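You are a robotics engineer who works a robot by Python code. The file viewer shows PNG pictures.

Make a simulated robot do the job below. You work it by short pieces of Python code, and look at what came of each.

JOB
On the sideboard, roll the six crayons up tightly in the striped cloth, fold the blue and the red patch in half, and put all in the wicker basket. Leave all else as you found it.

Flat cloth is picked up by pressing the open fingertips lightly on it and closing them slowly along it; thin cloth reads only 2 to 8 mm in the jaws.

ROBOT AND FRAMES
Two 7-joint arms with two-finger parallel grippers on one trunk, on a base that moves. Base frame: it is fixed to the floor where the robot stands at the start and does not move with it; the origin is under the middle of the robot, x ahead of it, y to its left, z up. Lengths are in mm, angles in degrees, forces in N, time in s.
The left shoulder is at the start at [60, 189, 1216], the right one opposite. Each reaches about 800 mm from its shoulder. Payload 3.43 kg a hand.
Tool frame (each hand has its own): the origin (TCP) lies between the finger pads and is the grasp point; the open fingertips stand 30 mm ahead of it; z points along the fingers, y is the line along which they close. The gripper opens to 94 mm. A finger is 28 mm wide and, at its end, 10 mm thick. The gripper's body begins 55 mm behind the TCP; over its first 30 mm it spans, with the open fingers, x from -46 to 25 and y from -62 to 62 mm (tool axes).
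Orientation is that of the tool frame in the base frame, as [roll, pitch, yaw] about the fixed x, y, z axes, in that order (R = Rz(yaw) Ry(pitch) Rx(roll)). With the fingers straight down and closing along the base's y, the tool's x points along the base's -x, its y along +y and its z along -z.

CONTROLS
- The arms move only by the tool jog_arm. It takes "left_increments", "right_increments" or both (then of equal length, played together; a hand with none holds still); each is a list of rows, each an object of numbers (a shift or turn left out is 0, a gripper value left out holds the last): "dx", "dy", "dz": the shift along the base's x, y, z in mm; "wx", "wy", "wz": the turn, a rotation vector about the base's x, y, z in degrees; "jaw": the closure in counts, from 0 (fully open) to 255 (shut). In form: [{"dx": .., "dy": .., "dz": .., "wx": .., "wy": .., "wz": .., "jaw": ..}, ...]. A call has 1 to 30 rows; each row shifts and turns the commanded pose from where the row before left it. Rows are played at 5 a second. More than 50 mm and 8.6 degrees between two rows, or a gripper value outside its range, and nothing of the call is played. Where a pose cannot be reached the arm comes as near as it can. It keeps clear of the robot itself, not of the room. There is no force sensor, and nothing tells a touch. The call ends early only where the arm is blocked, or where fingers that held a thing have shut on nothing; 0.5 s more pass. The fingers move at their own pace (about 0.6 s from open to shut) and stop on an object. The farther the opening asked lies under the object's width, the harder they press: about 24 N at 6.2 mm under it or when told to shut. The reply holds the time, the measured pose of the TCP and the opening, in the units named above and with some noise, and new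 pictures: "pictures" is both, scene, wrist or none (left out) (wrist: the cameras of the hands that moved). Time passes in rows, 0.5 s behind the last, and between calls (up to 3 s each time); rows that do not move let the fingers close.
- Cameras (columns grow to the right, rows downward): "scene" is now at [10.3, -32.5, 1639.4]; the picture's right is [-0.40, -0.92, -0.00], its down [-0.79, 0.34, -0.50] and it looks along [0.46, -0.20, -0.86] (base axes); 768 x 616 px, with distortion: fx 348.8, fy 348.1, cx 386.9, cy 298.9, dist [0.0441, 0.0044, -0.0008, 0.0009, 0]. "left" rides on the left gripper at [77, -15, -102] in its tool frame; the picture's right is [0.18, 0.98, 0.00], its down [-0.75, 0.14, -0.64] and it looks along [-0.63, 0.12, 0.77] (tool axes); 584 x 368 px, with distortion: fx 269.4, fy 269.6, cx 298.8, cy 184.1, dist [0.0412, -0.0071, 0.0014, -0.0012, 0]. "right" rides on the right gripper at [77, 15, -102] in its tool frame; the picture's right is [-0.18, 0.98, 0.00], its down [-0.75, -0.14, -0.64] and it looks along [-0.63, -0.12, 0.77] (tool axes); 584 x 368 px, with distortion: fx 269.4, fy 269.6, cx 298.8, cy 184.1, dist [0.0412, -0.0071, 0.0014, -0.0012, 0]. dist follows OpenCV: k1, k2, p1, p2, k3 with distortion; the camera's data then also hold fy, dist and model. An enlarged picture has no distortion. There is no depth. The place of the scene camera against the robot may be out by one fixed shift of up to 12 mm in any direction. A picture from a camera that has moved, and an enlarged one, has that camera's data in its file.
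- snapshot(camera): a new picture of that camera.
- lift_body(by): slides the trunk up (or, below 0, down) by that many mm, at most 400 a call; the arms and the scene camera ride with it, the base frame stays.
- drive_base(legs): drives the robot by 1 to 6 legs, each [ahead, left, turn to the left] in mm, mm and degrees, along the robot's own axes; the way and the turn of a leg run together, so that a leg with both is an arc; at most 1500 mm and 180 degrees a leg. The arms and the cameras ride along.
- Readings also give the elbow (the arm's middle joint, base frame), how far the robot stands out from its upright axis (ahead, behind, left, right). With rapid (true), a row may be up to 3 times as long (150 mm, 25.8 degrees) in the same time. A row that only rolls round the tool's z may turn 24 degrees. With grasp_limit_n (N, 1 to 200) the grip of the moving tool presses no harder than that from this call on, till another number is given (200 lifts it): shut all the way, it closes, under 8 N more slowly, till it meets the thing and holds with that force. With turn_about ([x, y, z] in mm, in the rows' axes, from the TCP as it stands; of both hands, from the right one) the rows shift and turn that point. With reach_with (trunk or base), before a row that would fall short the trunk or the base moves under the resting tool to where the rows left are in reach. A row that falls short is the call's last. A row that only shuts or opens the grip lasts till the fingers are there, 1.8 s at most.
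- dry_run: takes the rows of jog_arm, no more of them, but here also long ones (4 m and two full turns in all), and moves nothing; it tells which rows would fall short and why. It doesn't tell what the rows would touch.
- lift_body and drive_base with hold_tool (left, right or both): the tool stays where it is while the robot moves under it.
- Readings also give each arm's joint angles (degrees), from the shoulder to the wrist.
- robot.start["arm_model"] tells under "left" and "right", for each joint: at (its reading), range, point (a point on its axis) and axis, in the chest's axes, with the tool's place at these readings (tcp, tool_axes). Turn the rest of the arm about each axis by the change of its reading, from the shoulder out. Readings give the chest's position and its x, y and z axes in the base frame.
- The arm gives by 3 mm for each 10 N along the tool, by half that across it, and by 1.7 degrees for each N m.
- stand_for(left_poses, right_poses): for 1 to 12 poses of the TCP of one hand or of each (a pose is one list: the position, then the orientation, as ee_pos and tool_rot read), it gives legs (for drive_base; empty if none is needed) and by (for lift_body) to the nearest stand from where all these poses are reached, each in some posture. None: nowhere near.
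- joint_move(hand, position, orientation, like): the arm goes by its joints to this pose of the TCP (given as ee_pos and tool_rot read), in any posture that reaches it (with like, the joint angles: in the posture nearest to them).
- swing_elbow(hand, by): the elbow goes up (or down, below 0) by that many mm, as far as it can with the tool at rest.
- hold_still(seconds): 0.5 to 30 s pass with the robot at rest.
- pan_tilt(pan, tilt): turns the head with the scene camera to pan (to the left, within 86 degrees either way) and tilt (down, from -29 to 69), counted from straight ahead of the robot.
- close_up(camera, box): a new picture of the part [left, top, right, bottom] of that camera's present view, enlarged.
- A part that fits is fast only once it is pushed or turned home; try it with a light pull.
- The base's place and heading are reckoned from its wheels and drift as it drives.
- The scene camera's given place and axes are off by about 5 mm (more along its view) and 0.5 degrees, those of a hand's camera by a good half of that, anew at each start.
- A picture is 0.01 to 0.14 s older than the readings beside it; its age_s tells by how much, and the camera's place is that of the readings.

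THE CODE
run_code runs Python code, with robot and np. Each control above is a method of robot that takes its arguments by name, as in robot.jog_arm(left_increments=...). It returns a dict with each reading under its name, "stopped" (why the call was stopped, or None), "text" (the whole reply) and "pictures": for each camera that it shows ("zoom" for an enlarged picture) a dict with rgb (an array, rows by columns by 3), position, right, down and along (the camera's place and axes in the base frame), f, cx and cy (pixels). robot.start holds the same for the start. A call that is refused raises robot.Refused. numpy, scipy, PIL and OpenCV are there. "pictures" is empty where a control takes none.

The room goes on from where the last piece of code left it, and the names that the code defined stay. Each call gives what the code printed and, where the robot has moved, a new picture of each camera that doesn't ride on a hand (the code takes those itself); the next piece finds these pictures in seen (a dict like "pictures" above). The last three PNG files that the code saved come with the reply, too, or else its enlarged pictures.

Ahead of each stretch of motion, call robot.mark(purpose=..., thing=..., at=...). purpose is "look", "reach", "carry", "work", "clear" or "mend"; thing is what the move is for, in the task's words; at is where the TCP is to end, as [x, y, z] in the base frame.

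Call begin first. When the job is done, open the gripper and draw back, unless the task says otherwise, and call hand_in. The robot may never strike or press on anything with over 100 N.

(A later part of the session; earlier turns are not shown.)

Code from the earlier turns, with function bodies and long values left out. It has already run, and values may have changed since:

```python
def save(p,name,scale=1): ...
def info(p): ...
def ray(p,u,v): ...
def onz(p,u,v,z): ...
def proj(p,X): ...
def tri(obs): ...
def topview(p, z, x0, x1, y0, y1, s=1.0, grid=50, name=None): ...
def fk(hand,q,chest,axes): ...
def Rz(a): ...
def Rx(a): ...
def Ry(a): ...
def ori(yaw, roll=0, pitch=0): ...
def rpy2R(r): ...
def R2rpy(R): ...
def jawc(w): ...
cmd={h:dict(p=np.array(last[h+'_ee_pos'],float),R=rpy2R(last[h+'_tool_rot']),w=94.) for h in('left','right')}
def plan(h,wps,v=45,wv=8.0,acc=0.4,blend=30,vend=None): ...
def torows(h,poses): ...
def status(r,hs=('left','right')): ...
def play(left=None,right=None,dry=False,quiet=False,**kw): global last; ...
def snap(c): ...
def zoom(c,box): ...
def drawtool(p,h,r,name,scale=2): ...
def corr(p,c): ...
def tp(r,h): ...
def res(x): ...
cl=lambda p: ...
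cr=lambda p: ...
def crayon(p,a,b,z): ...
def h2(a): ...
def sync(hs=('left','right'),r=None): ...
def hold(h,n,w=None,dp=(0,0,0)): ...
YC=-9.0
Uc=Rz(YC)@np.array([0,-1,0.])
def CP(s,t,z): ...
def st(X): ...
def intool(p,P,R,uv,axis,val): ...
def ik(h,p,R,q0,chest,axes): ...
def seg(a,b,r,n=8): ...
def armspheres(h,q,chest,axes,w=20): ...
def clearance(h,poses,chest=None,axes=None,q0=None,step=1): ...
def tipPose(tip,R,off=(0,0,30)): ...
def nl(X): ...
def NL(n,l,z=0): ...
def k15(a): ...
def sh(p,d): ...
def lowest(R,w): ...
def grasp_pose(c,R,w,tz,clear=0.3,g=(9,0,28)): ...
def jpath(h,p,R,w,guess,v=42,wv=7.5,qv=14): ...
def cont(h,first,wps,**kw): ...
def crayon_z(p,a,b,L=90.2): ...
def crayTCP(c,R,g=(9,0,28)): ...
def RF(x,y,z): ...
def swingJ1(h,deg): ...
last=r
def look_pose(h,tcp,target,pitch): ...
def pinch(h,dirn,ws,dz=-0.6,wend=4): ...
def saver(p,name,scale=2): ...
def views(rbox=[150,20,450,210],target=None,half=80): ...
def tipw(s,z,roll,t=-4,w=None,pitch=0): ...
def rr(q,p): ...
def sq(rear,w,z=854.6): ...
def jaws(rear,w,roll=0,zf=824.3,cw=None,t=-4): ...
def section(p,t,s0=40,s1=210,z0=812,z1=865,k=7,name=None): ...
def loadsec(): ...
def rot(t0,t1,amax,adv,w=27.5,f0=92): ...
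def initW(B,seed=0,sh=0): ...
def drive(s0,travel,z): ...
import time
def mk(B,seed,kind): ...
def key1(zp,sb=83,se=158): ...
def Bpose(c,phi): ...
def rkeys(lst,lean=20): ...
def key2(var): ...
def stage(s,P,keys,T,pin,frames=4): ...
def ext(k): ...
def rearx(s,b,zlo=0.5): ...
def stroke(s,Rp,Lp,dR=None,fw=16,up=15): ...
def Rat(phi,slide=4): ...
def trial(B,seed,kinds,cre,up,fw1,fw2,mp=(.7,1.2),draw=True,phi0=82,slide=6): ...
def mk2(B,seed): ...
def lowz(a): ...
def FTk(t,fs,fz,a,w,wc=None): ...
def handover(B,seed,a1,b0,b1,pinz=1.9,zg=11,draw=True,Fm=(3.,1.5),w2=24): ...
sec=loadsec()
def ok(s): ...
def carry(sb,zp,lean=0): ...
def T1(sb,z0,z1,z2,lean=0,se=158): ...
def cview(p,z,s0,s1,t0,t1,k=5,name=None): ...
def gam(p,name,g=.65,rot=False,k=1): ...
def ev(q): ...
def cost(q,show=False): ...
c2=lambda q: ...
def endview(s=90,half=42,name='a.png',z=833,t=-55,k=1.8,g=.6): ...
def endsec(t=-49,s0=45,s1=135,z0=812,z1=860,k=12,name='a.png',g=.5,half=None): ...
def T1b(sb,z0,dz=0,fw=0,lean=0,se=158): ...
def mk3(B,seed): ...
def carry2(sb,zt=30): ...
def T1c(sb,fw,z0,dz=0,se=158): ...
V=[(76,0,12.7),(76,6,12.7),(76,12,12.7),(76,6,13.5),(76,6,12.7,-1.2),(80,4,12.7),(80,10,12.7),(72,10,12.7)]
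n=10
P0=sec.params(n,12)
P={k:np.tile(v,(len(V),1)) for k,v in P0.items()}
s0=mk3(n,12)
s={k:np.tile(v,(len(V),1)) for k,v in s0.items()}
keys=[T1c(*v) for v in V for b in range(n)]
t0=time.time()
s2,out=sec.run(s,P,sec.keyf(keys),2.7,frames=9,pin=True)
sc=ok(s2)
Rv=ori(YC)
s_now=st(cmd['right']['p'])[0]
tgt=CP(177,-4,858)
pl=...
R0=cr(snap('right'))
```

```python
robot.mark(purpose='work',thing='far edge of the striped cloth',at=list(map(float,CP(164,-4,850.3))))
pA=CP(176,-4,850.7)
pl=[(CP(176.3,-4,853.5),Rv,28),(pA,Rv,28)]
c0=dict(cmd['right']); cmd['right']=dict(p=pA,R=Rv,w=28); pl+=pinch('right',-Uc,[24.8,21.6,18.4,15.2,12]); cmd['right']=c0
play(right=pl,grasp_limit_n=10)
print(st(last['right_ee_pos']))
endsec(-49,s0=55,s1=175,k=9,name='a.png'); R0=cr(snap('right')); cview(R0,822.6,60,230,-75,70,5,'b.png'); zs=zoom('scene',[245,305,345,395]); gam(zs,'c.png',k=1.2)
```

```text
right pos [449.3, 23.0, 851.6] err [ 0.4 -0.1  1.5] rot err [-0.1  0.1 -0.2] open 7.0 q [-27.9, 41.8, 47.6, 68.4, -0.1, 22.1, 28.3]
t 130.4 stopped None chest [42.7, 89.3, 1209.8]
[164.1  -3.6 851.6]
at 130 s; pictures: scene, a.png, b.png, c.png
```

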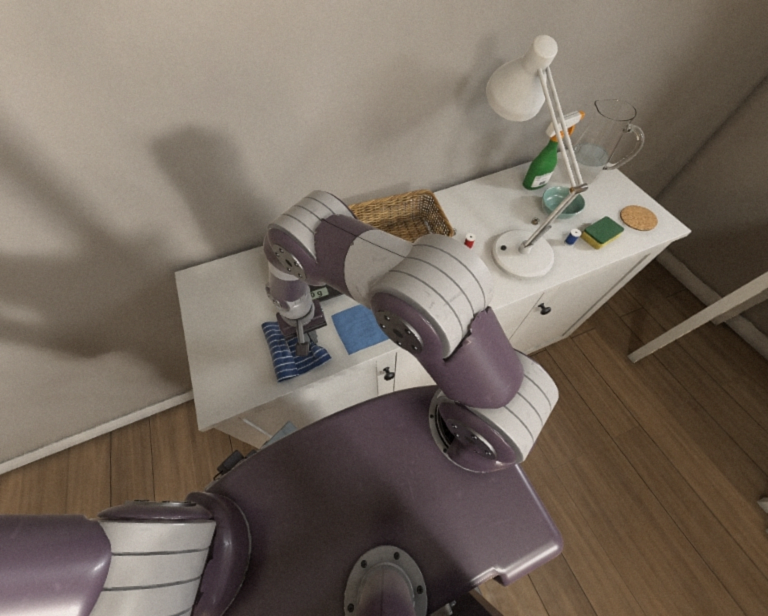

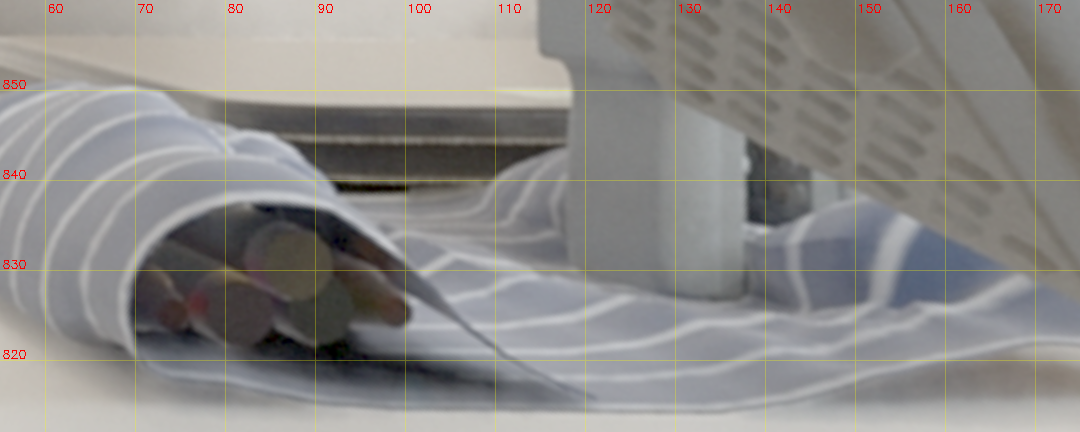

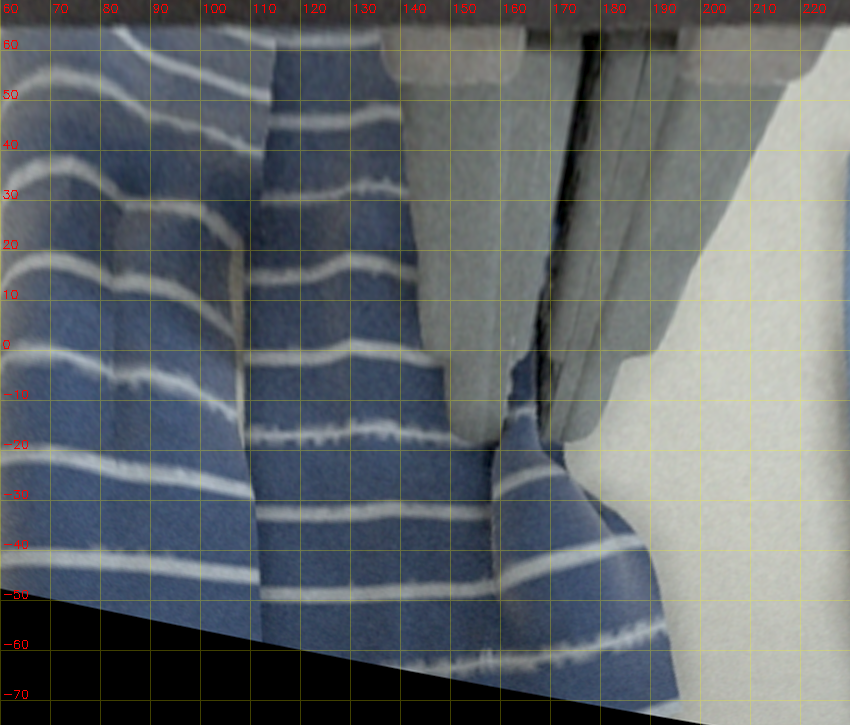

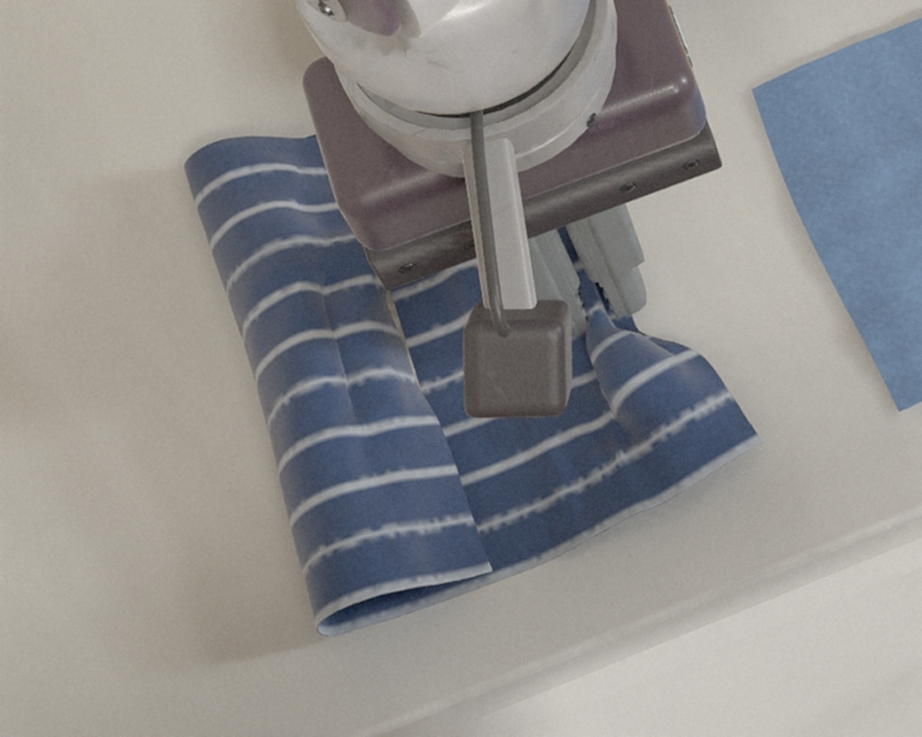

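```python
def tipz(z): return 850.8+z
cmd['right']['p']=CP(164,-4,851.4)
pts=[(117.5+45*np.cos(np.radians(a))*(1 if a<90 else 1.0),1.5+43*np.sin(np.radians(a))) for a in(12,30,50,70,90,110,125)]+[(84,31)]
robot.mark(purpose='work',thing='striped cloth, rolling it round the crayons',at=list(map(float,CP(84,-4,tipz(31)))))
pl=plan('right',[(CP(s_,-4,tipz(z_)),Rv,0) for s_,z_ in pts],v=14,blend=4); print(len(pl))
play(right=pl)
def looks(s0=50,s1=150,sb=[245,300,345,400]):
    endsec(-49,s0=s0,s1=s1,z0=812,z1=868,k=10,name='a.png'); R0=cr(snap('right')); cview(R0,822.6,s0-10,s1+20,-75,70,5,'b.png'); zs=zoom('scene',sb); gam(zs,'c.png',k=1.2)
looks()
```

```text
10
right pos [461.4, 101.8, 881.2] err [-0.  -0.4 -0.6] rot err [-0.1  0.2 -0.2] open 7.0 q [-37.0, 44.4, 41.2, 63.3, 0.0, 31.1, 37.4]
t 132.8 stopped None chest [43.0, 89.7, 1209.8]
at 133 s; pictures: scene, a.png, b.png, c.png
```

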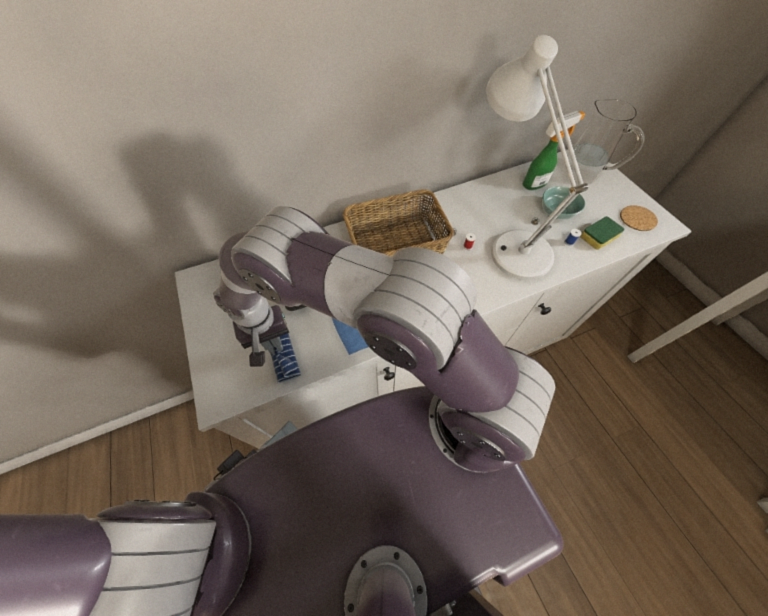

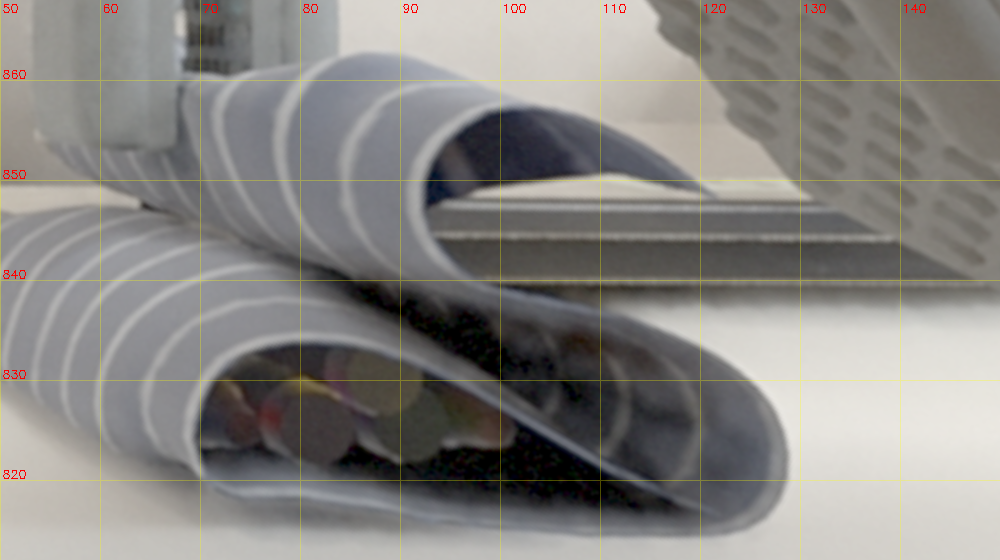

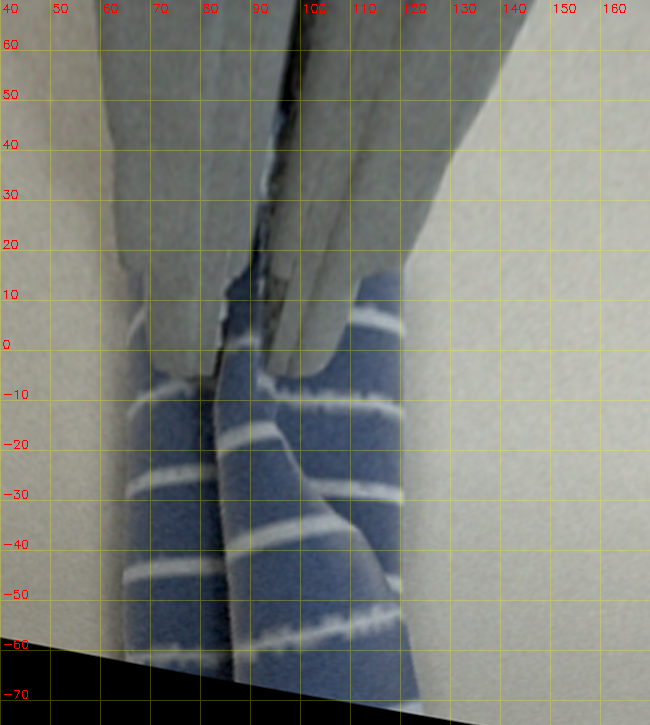

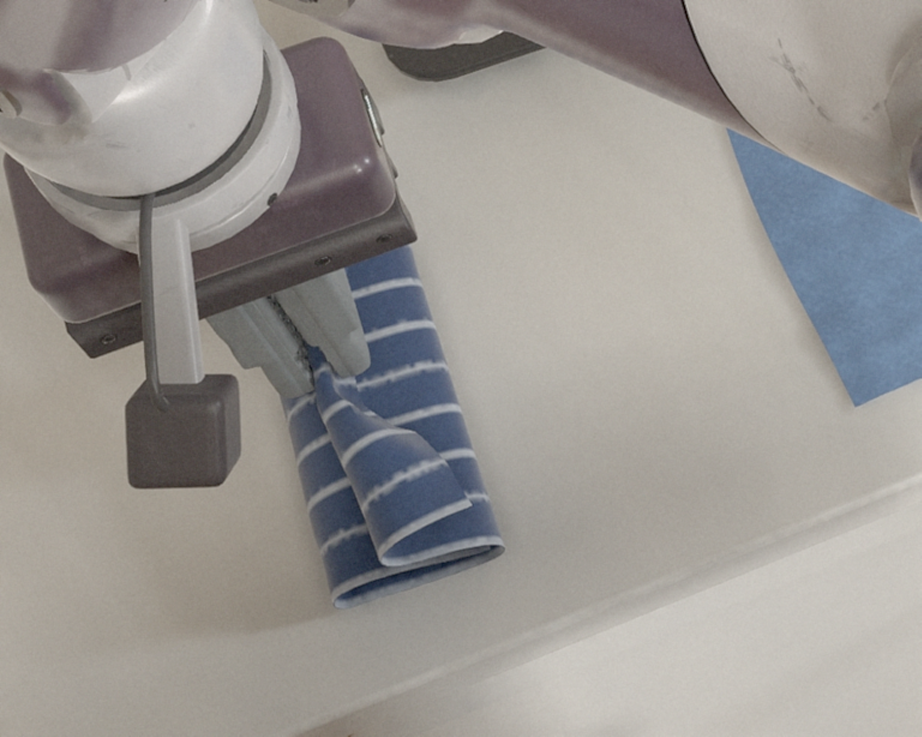

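```python
robot.mark(purpose='work',thing='striped cloth, rolling it round the crayons',at=list(map(float,CP(87,-4,tipz(14)))))
play(right=[(CP(s_,-4,tipz(z_)),Rv,0) for s_,z_ in[(84.3,27),(85,23),(86,19.5),(87,16.5),(87.5,14.2)]])
print(st(last['right_ee_pos'])-[0,0,850.8]); looks()
```

```text
right pos [460.8, 98.8, 864.4] err [-0.1  0.1 -0.6] rot err [-0.1  0.1 -0.2] open 7.0 q [-36.7, 46.9, 41.4, 62.1, 0.1, 29.6, 37.0]
t 134.4 stopped None chest [42.9, 89.6, 1209.8]
[87.4 -4.1 13.6]
at 135 s; pictures: scene, a.png, b.png, c.png
```

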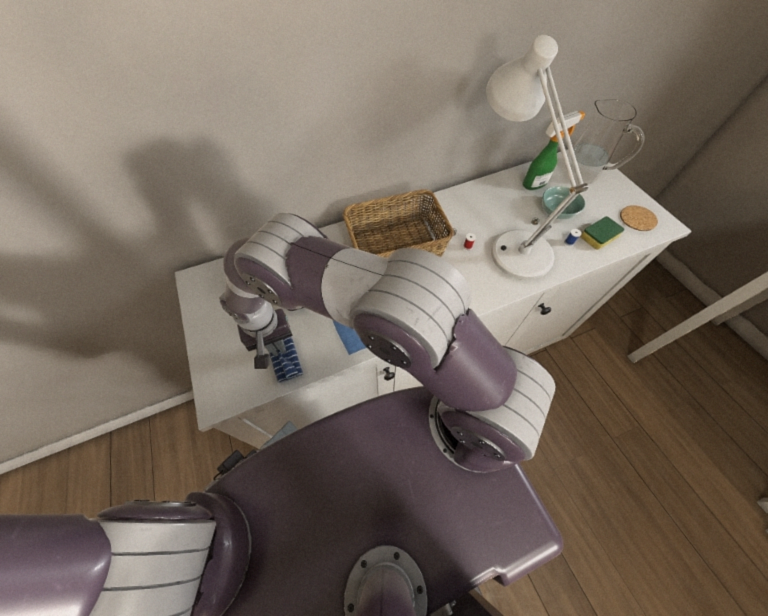

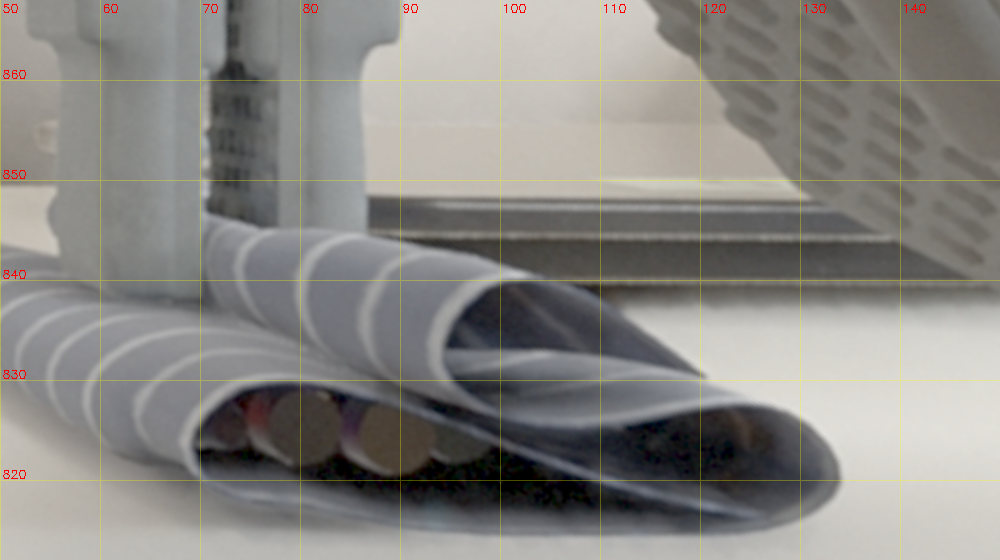

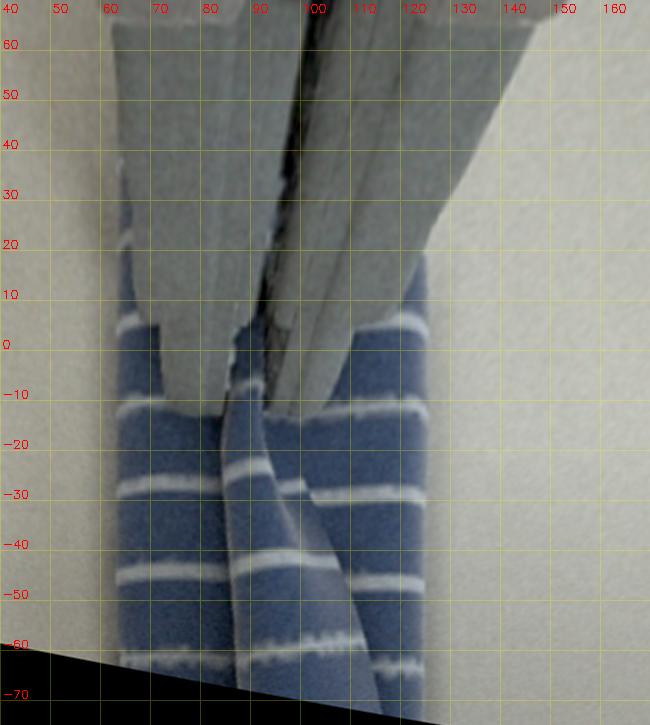

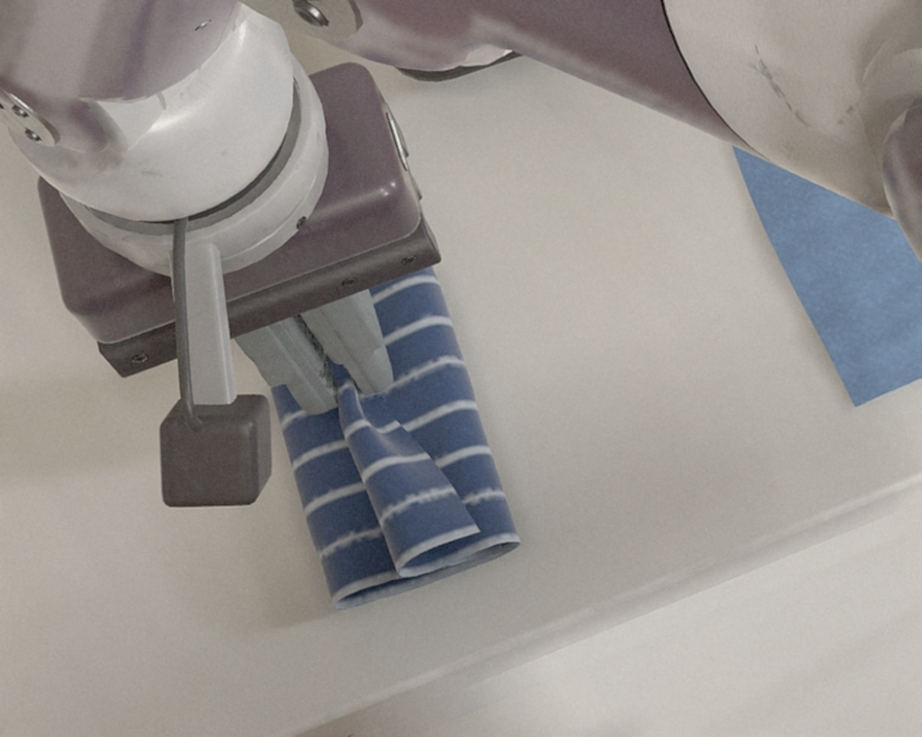

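```python
def endavg(t=-49,s0=60,s1=140,z0=812,z1=845,k=14,name='a.png',n=10,g=.4,top=None):
    L_=cl(snap('left')); cs=proj(L_,np.array([CP(s,t,z) for s in(s0,s1) for z in(z0,z1)])); c=(cs.max(0)+cs.min(0))/2; h=np.ptp(cs,axis=0)/2+2; hw=max(h[0],h[1]/.63)
    box=[max(0,c[0]-hw),max(0,c[1]-hw*.63),min(584,c[0]+hw),min(368,c[1]+hw*.63)]; acc=0
    for i in range(n): Z=zoom('left',box); acc=acc+Z['rgb'].astype(float)
    Z=dict(cl(Z)); a=acc/n/(top or 255.); Z['rgb']=(255*np.clip(a,0,1)**g).astype(np.uint8)
    for k_ in('right','down','along'): Z[k_]=np.array(Z[k_])
    return section(Z,t,s0,s1,z0,z1,k,name)
endavg(top=110,g=.55);
```

```text
at 135 s; pictures: a.png
```

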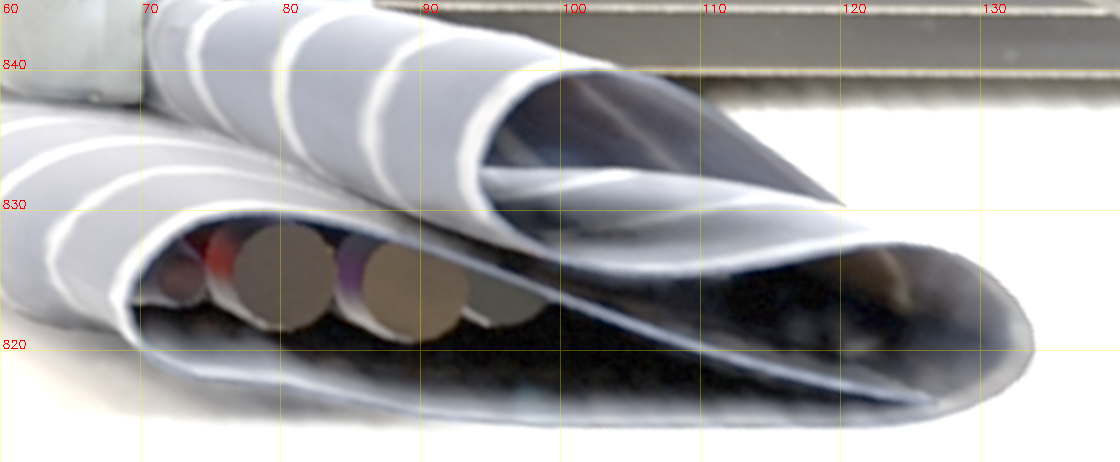

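```python
robot.mark(purpose='work',thing='striped cloth, rolling it round the crayons',at=list(map(float,CP(160,-4,tipz(12.5)))))
play(right=[(CP(s_,-4,tipz(z_)),Rv,0) for s_,z_ in[(88,12.6),(92,12.5),(98,12.5),(104,12.5),(110,12.5),(115,12.5),(118,12.5)]])
print(st(last['right_ee_pos'])-[0,0,850.8]); looks(65,165); endavg(s0=70,s1=155,top=130,g=.55,k=13,n=5);
```

```text
right pos [456.2, 68.2, 863.0] err [ 0.1 -0.4 -0.3] rot err [ 0.   0.1 -0.2] open 7.0 q [-33.3, 43.9, 44.0, 65.7, 0.1, 26.4, 33.6]
t 136.2 stopped None chest [42.8, 89.4, 1209.8]
[118.4  -3.8  12.2]
at 136 s; pictures: scene, b.png, c.png, a.png
```

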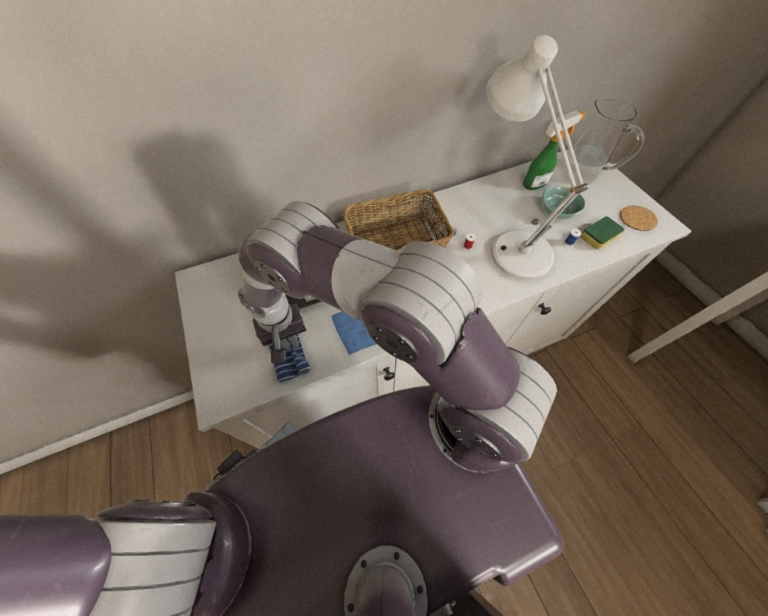

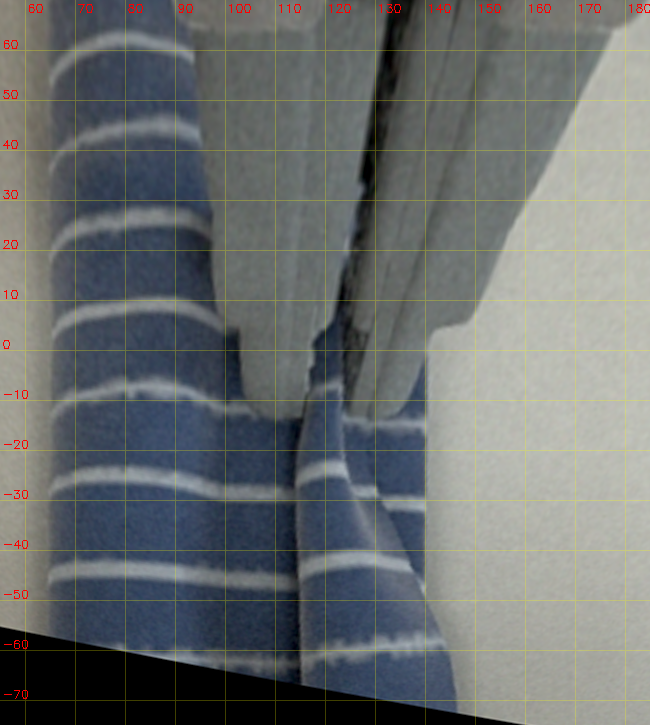

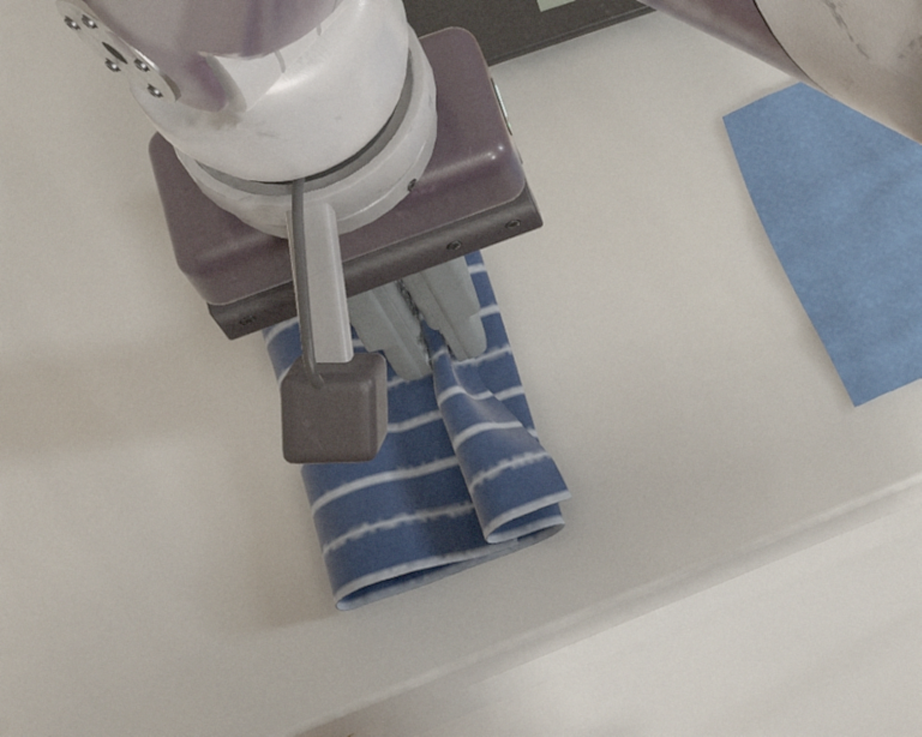

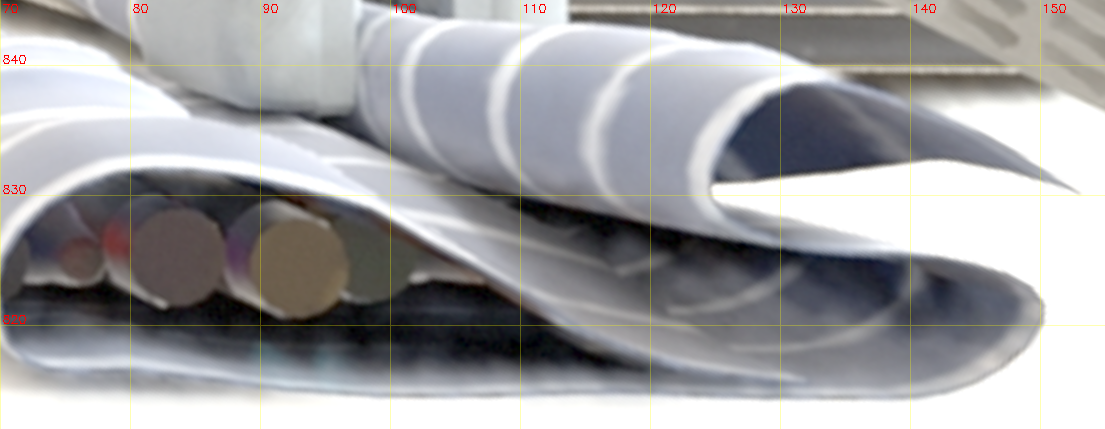

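```python
def tp_(s_,z_,a=-5,t=-4,w=0): return tipw(s_,820.8+z_,a,t,w)
robot.mark(purpose='mend',thing='striped cloth, inner flap did not travel',at=list(map(float,tp_(87,11.5)[0])))
play(right=[tp_(117,17,-1),tp_(110,21,-2),tp_(100,23,-3.5),tp_(90,23,-5),tp_(85,20),tp_(85.5,16),tp_(86.5,13),tp_(87,11.6)])
def tipnow(h='right'):
    R=rpy2R(last[h+'_tool_rot']); X=np.array(last[h+'_ee_pos'])+R@np.array([0,0,30.]); return np.round(st(X)-[0,0,820.8],2)
print(tipnow(), np.array(last['right_ee_pos'])-cmd['right']['p']); looks(55,155); endavg(s0=60,s1=145,top=130,g=.55,k=13,n=5);
```

```text
right pos [461.6, 101.4, 861.5] err [ 0.3 -0.4 -0.8] rot err [-0.2  0.2 -0.3] open 7.0 q [-38.8, 50.4, 38.8, 59.2, -6.7, 35.1, 44.8]
t 138.2 stopped None chest [42.9, 89.7, 1209.8]
[87.4 -3.8 10.8] [ 0.3 -0.4 -0.8]
at 138 s; pictures: scene, b.png, c.png, a.png
```

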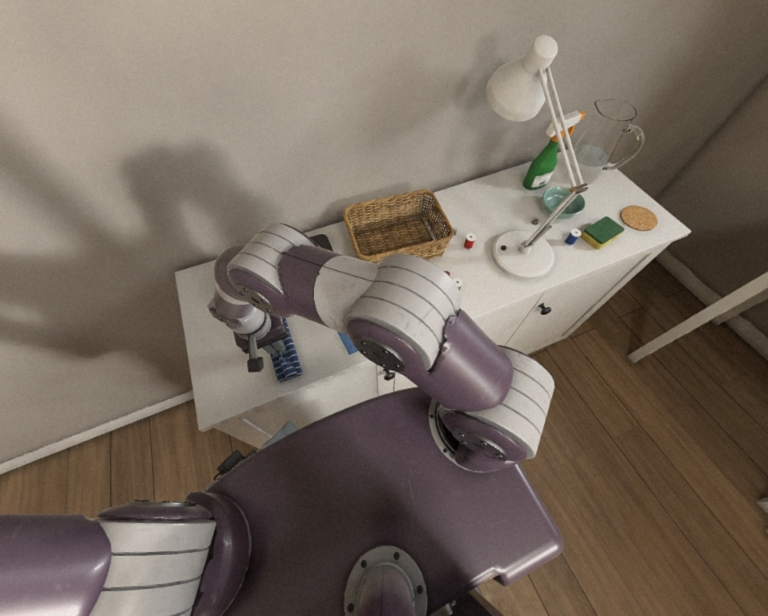

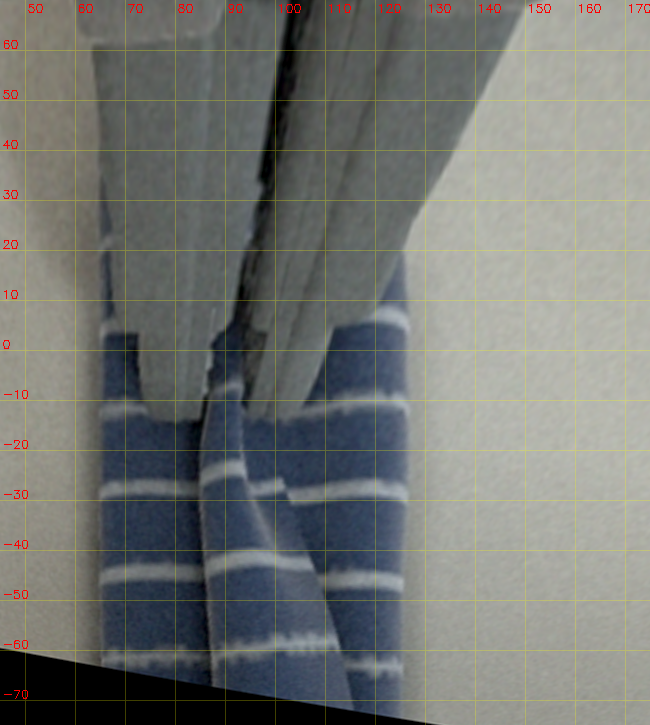

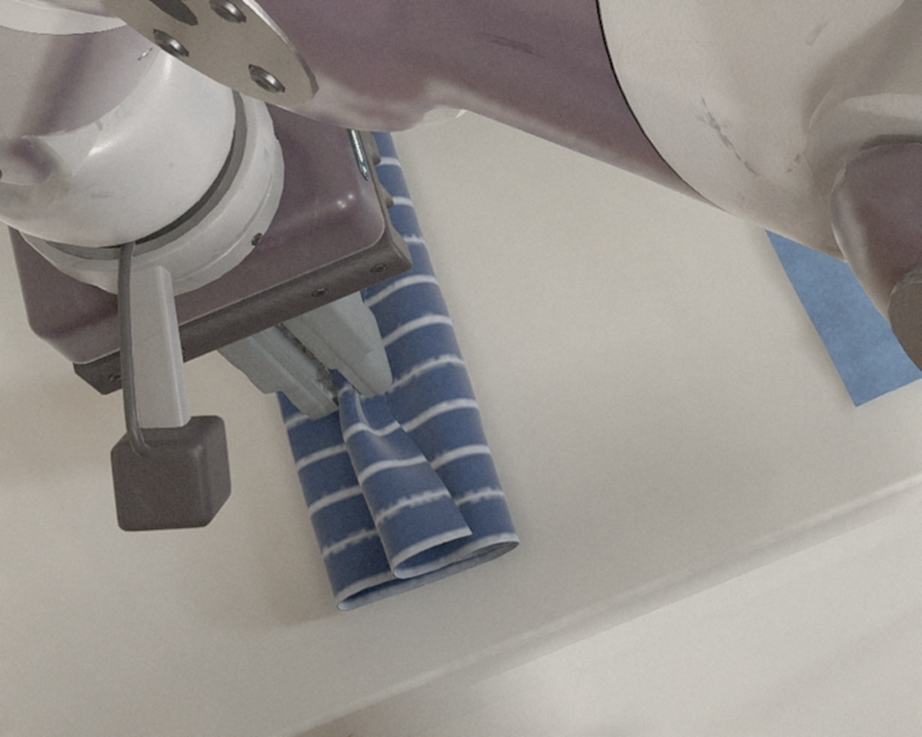

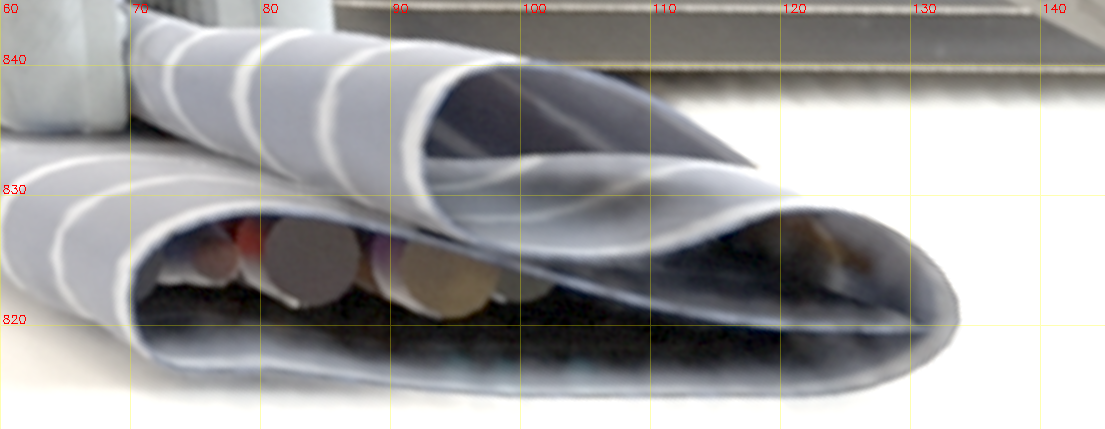

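```python
robot.mark(purpose='work',thing='striped cloth, rolling it round the crayons',at=list(map(float,tp_(160,10)[0])))
play(right=[tp_(87.5,9.9),tp_(90,9.7),tp_(94,9.7),tp_(98,9.7),tp_(101,9.7)])
print(tipnow(), np.array(last['right_ee_pos'])-cmd['right']['p']); looks(55,155); endavg(s0=65,s1=150,top=130,g=.55,k=13,n=5);
```

```text
right pos [459.4, 88.0, 860.8] err [0.2 0.  0.4] rot err [ 0.   0.1 -0.3] open 7.0 q [-37.4, 48.8, 40.2, 61.1, -7.1, 33.2, 43.9]
t 139.5 stopped None chest [42.4, 89.6, 1209.9]
[100.9  -3.8  10.1] [0.2 0.  0.4]
at 140 s; pictures: scene, b.png, c.png, a.png
```

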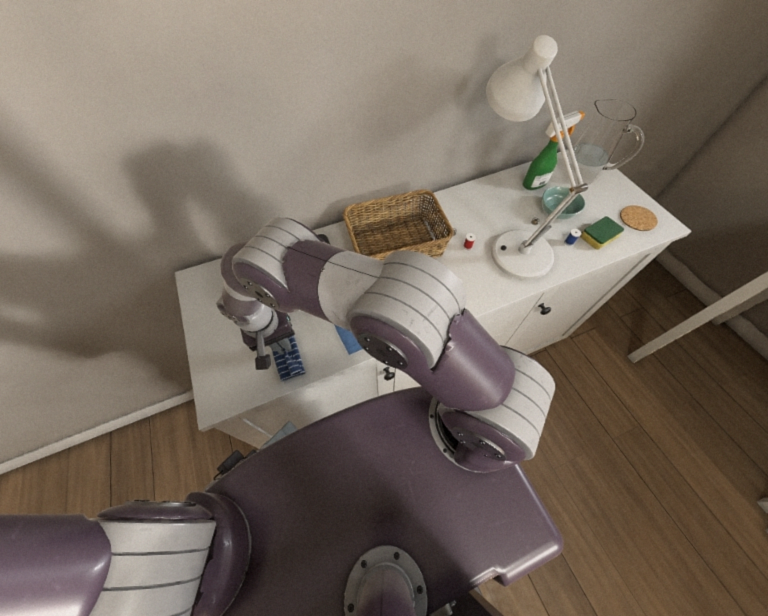

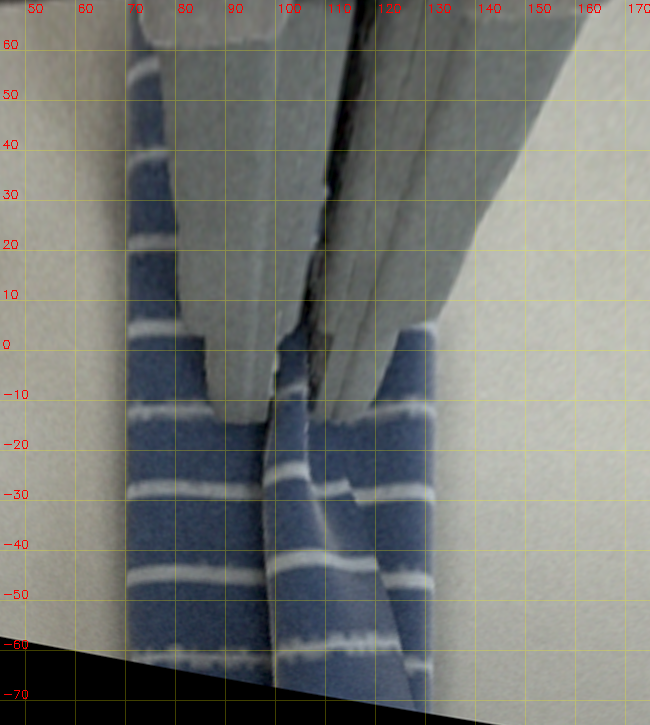

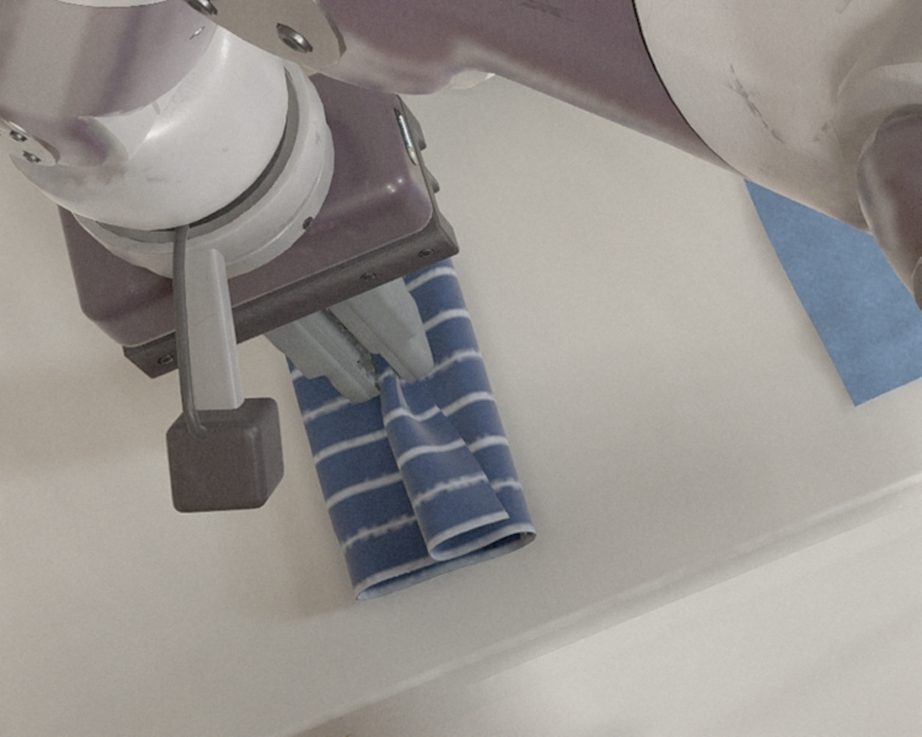

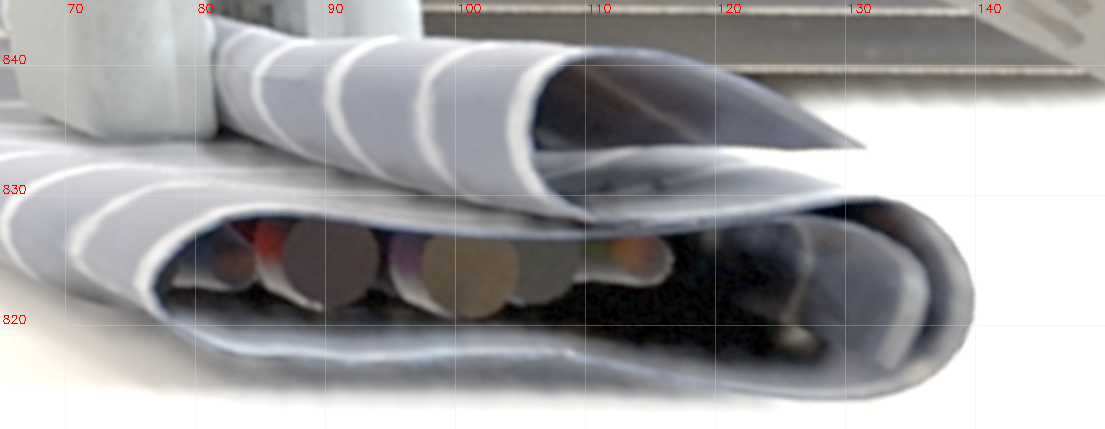

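```python
play(right=[tp_(s_,9.8) for s_ in(104,109,115,121,127,132,136)])
print(tipnow(), np.array(last['right_ee_pos'])-cmd['right']['p']); looks(80,180); endavg(s0=80,s1=165,top=130,g=.55,k=13,n=5);
```

```text
right pos [453.8, 52.5, 860.8] err [ 0.1 -0.9  0.3] rot err [-0.1  0.1 -0.3] open 7.0 q [-33.5, 45.1, 43.2, 65.3, -8.3, 29.6, 41.4]
t 141.5 stopped None chest [42.4, 89.4, 1209.8]
[136.9  -3.8  10.1] [ 0.1 -0.9  0.3]
at 142 s; pictures: scene, b.png, c.png, a.png
```

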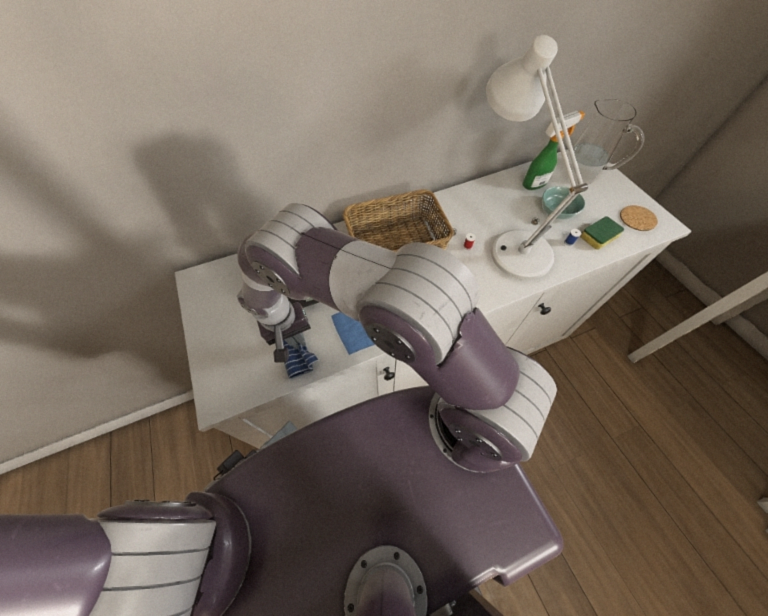

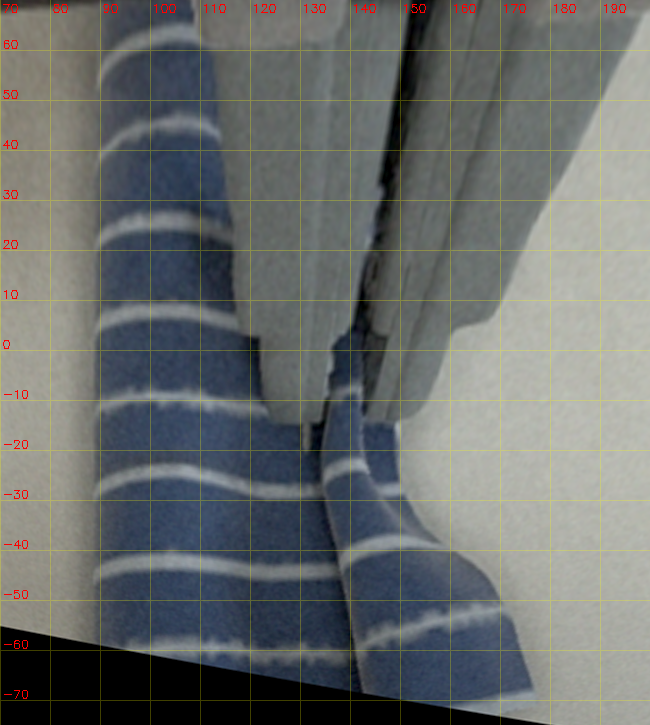

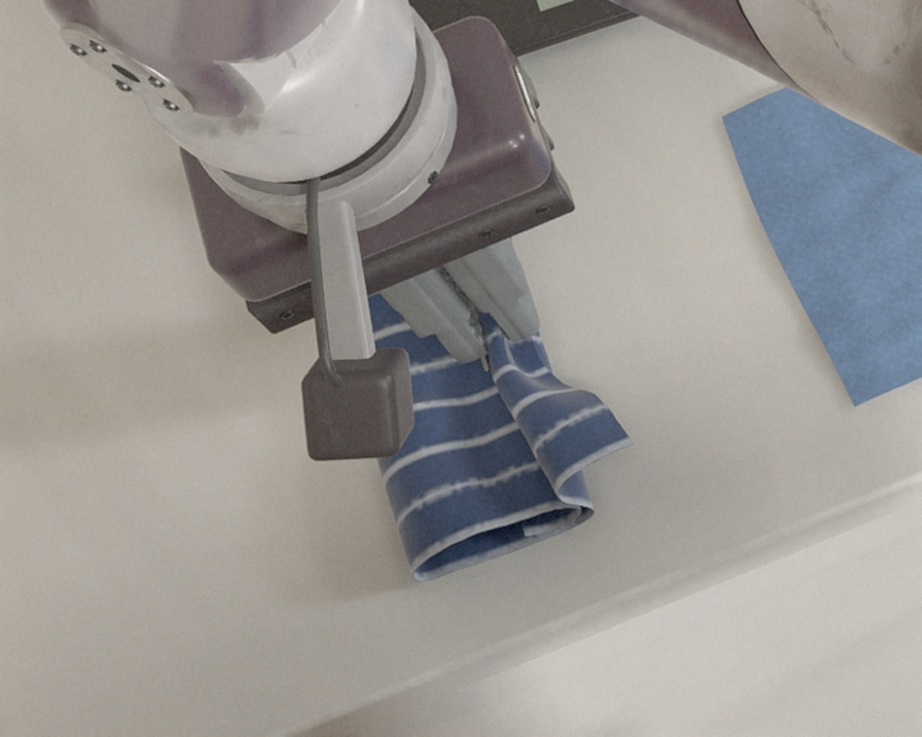

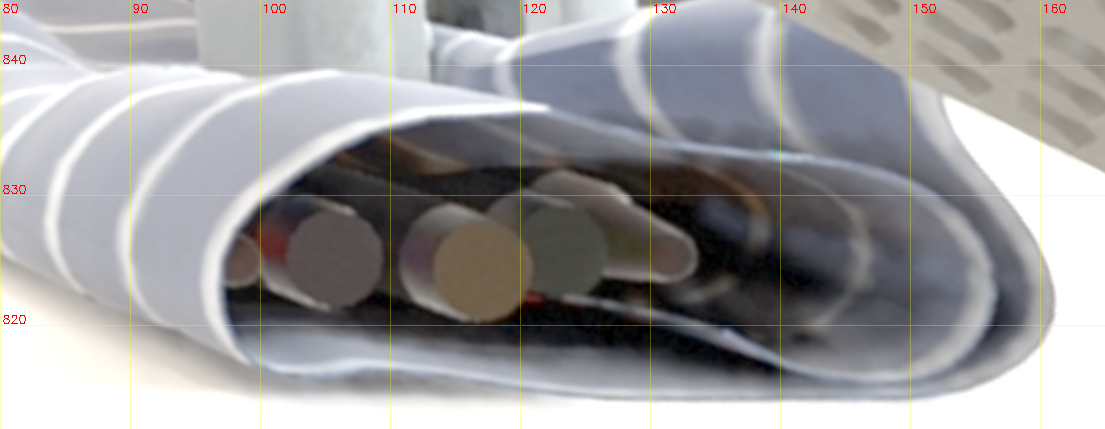

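```python
play(right=[tp_(140,10.2),tp_(145,10.4),tp_(150,11,-4),tp_(155,13,-3),tp_(160,14,-1.5),tp_(163,13,0)])
print(tipnow()); looks(85,185); endavg(s0=85,s1=170,top=130,g=.55,k=13,n=5);
```

```text
right pos [448.9, 23.5, 863.0] err [-0.2 -0.6 -0.8] rot err [-0.2  0.1 -0.2] open 7.0 q [-28.0, 40.3, 46.5, 70.8, -0.4, 22.5, 28.8]
t 143.5 stopped None chest [42.9, 89.2, 1209.8]
[163.8  -4.1  12.2]
at 144 s; pictures: scene, b.png, c.png, a.png
```

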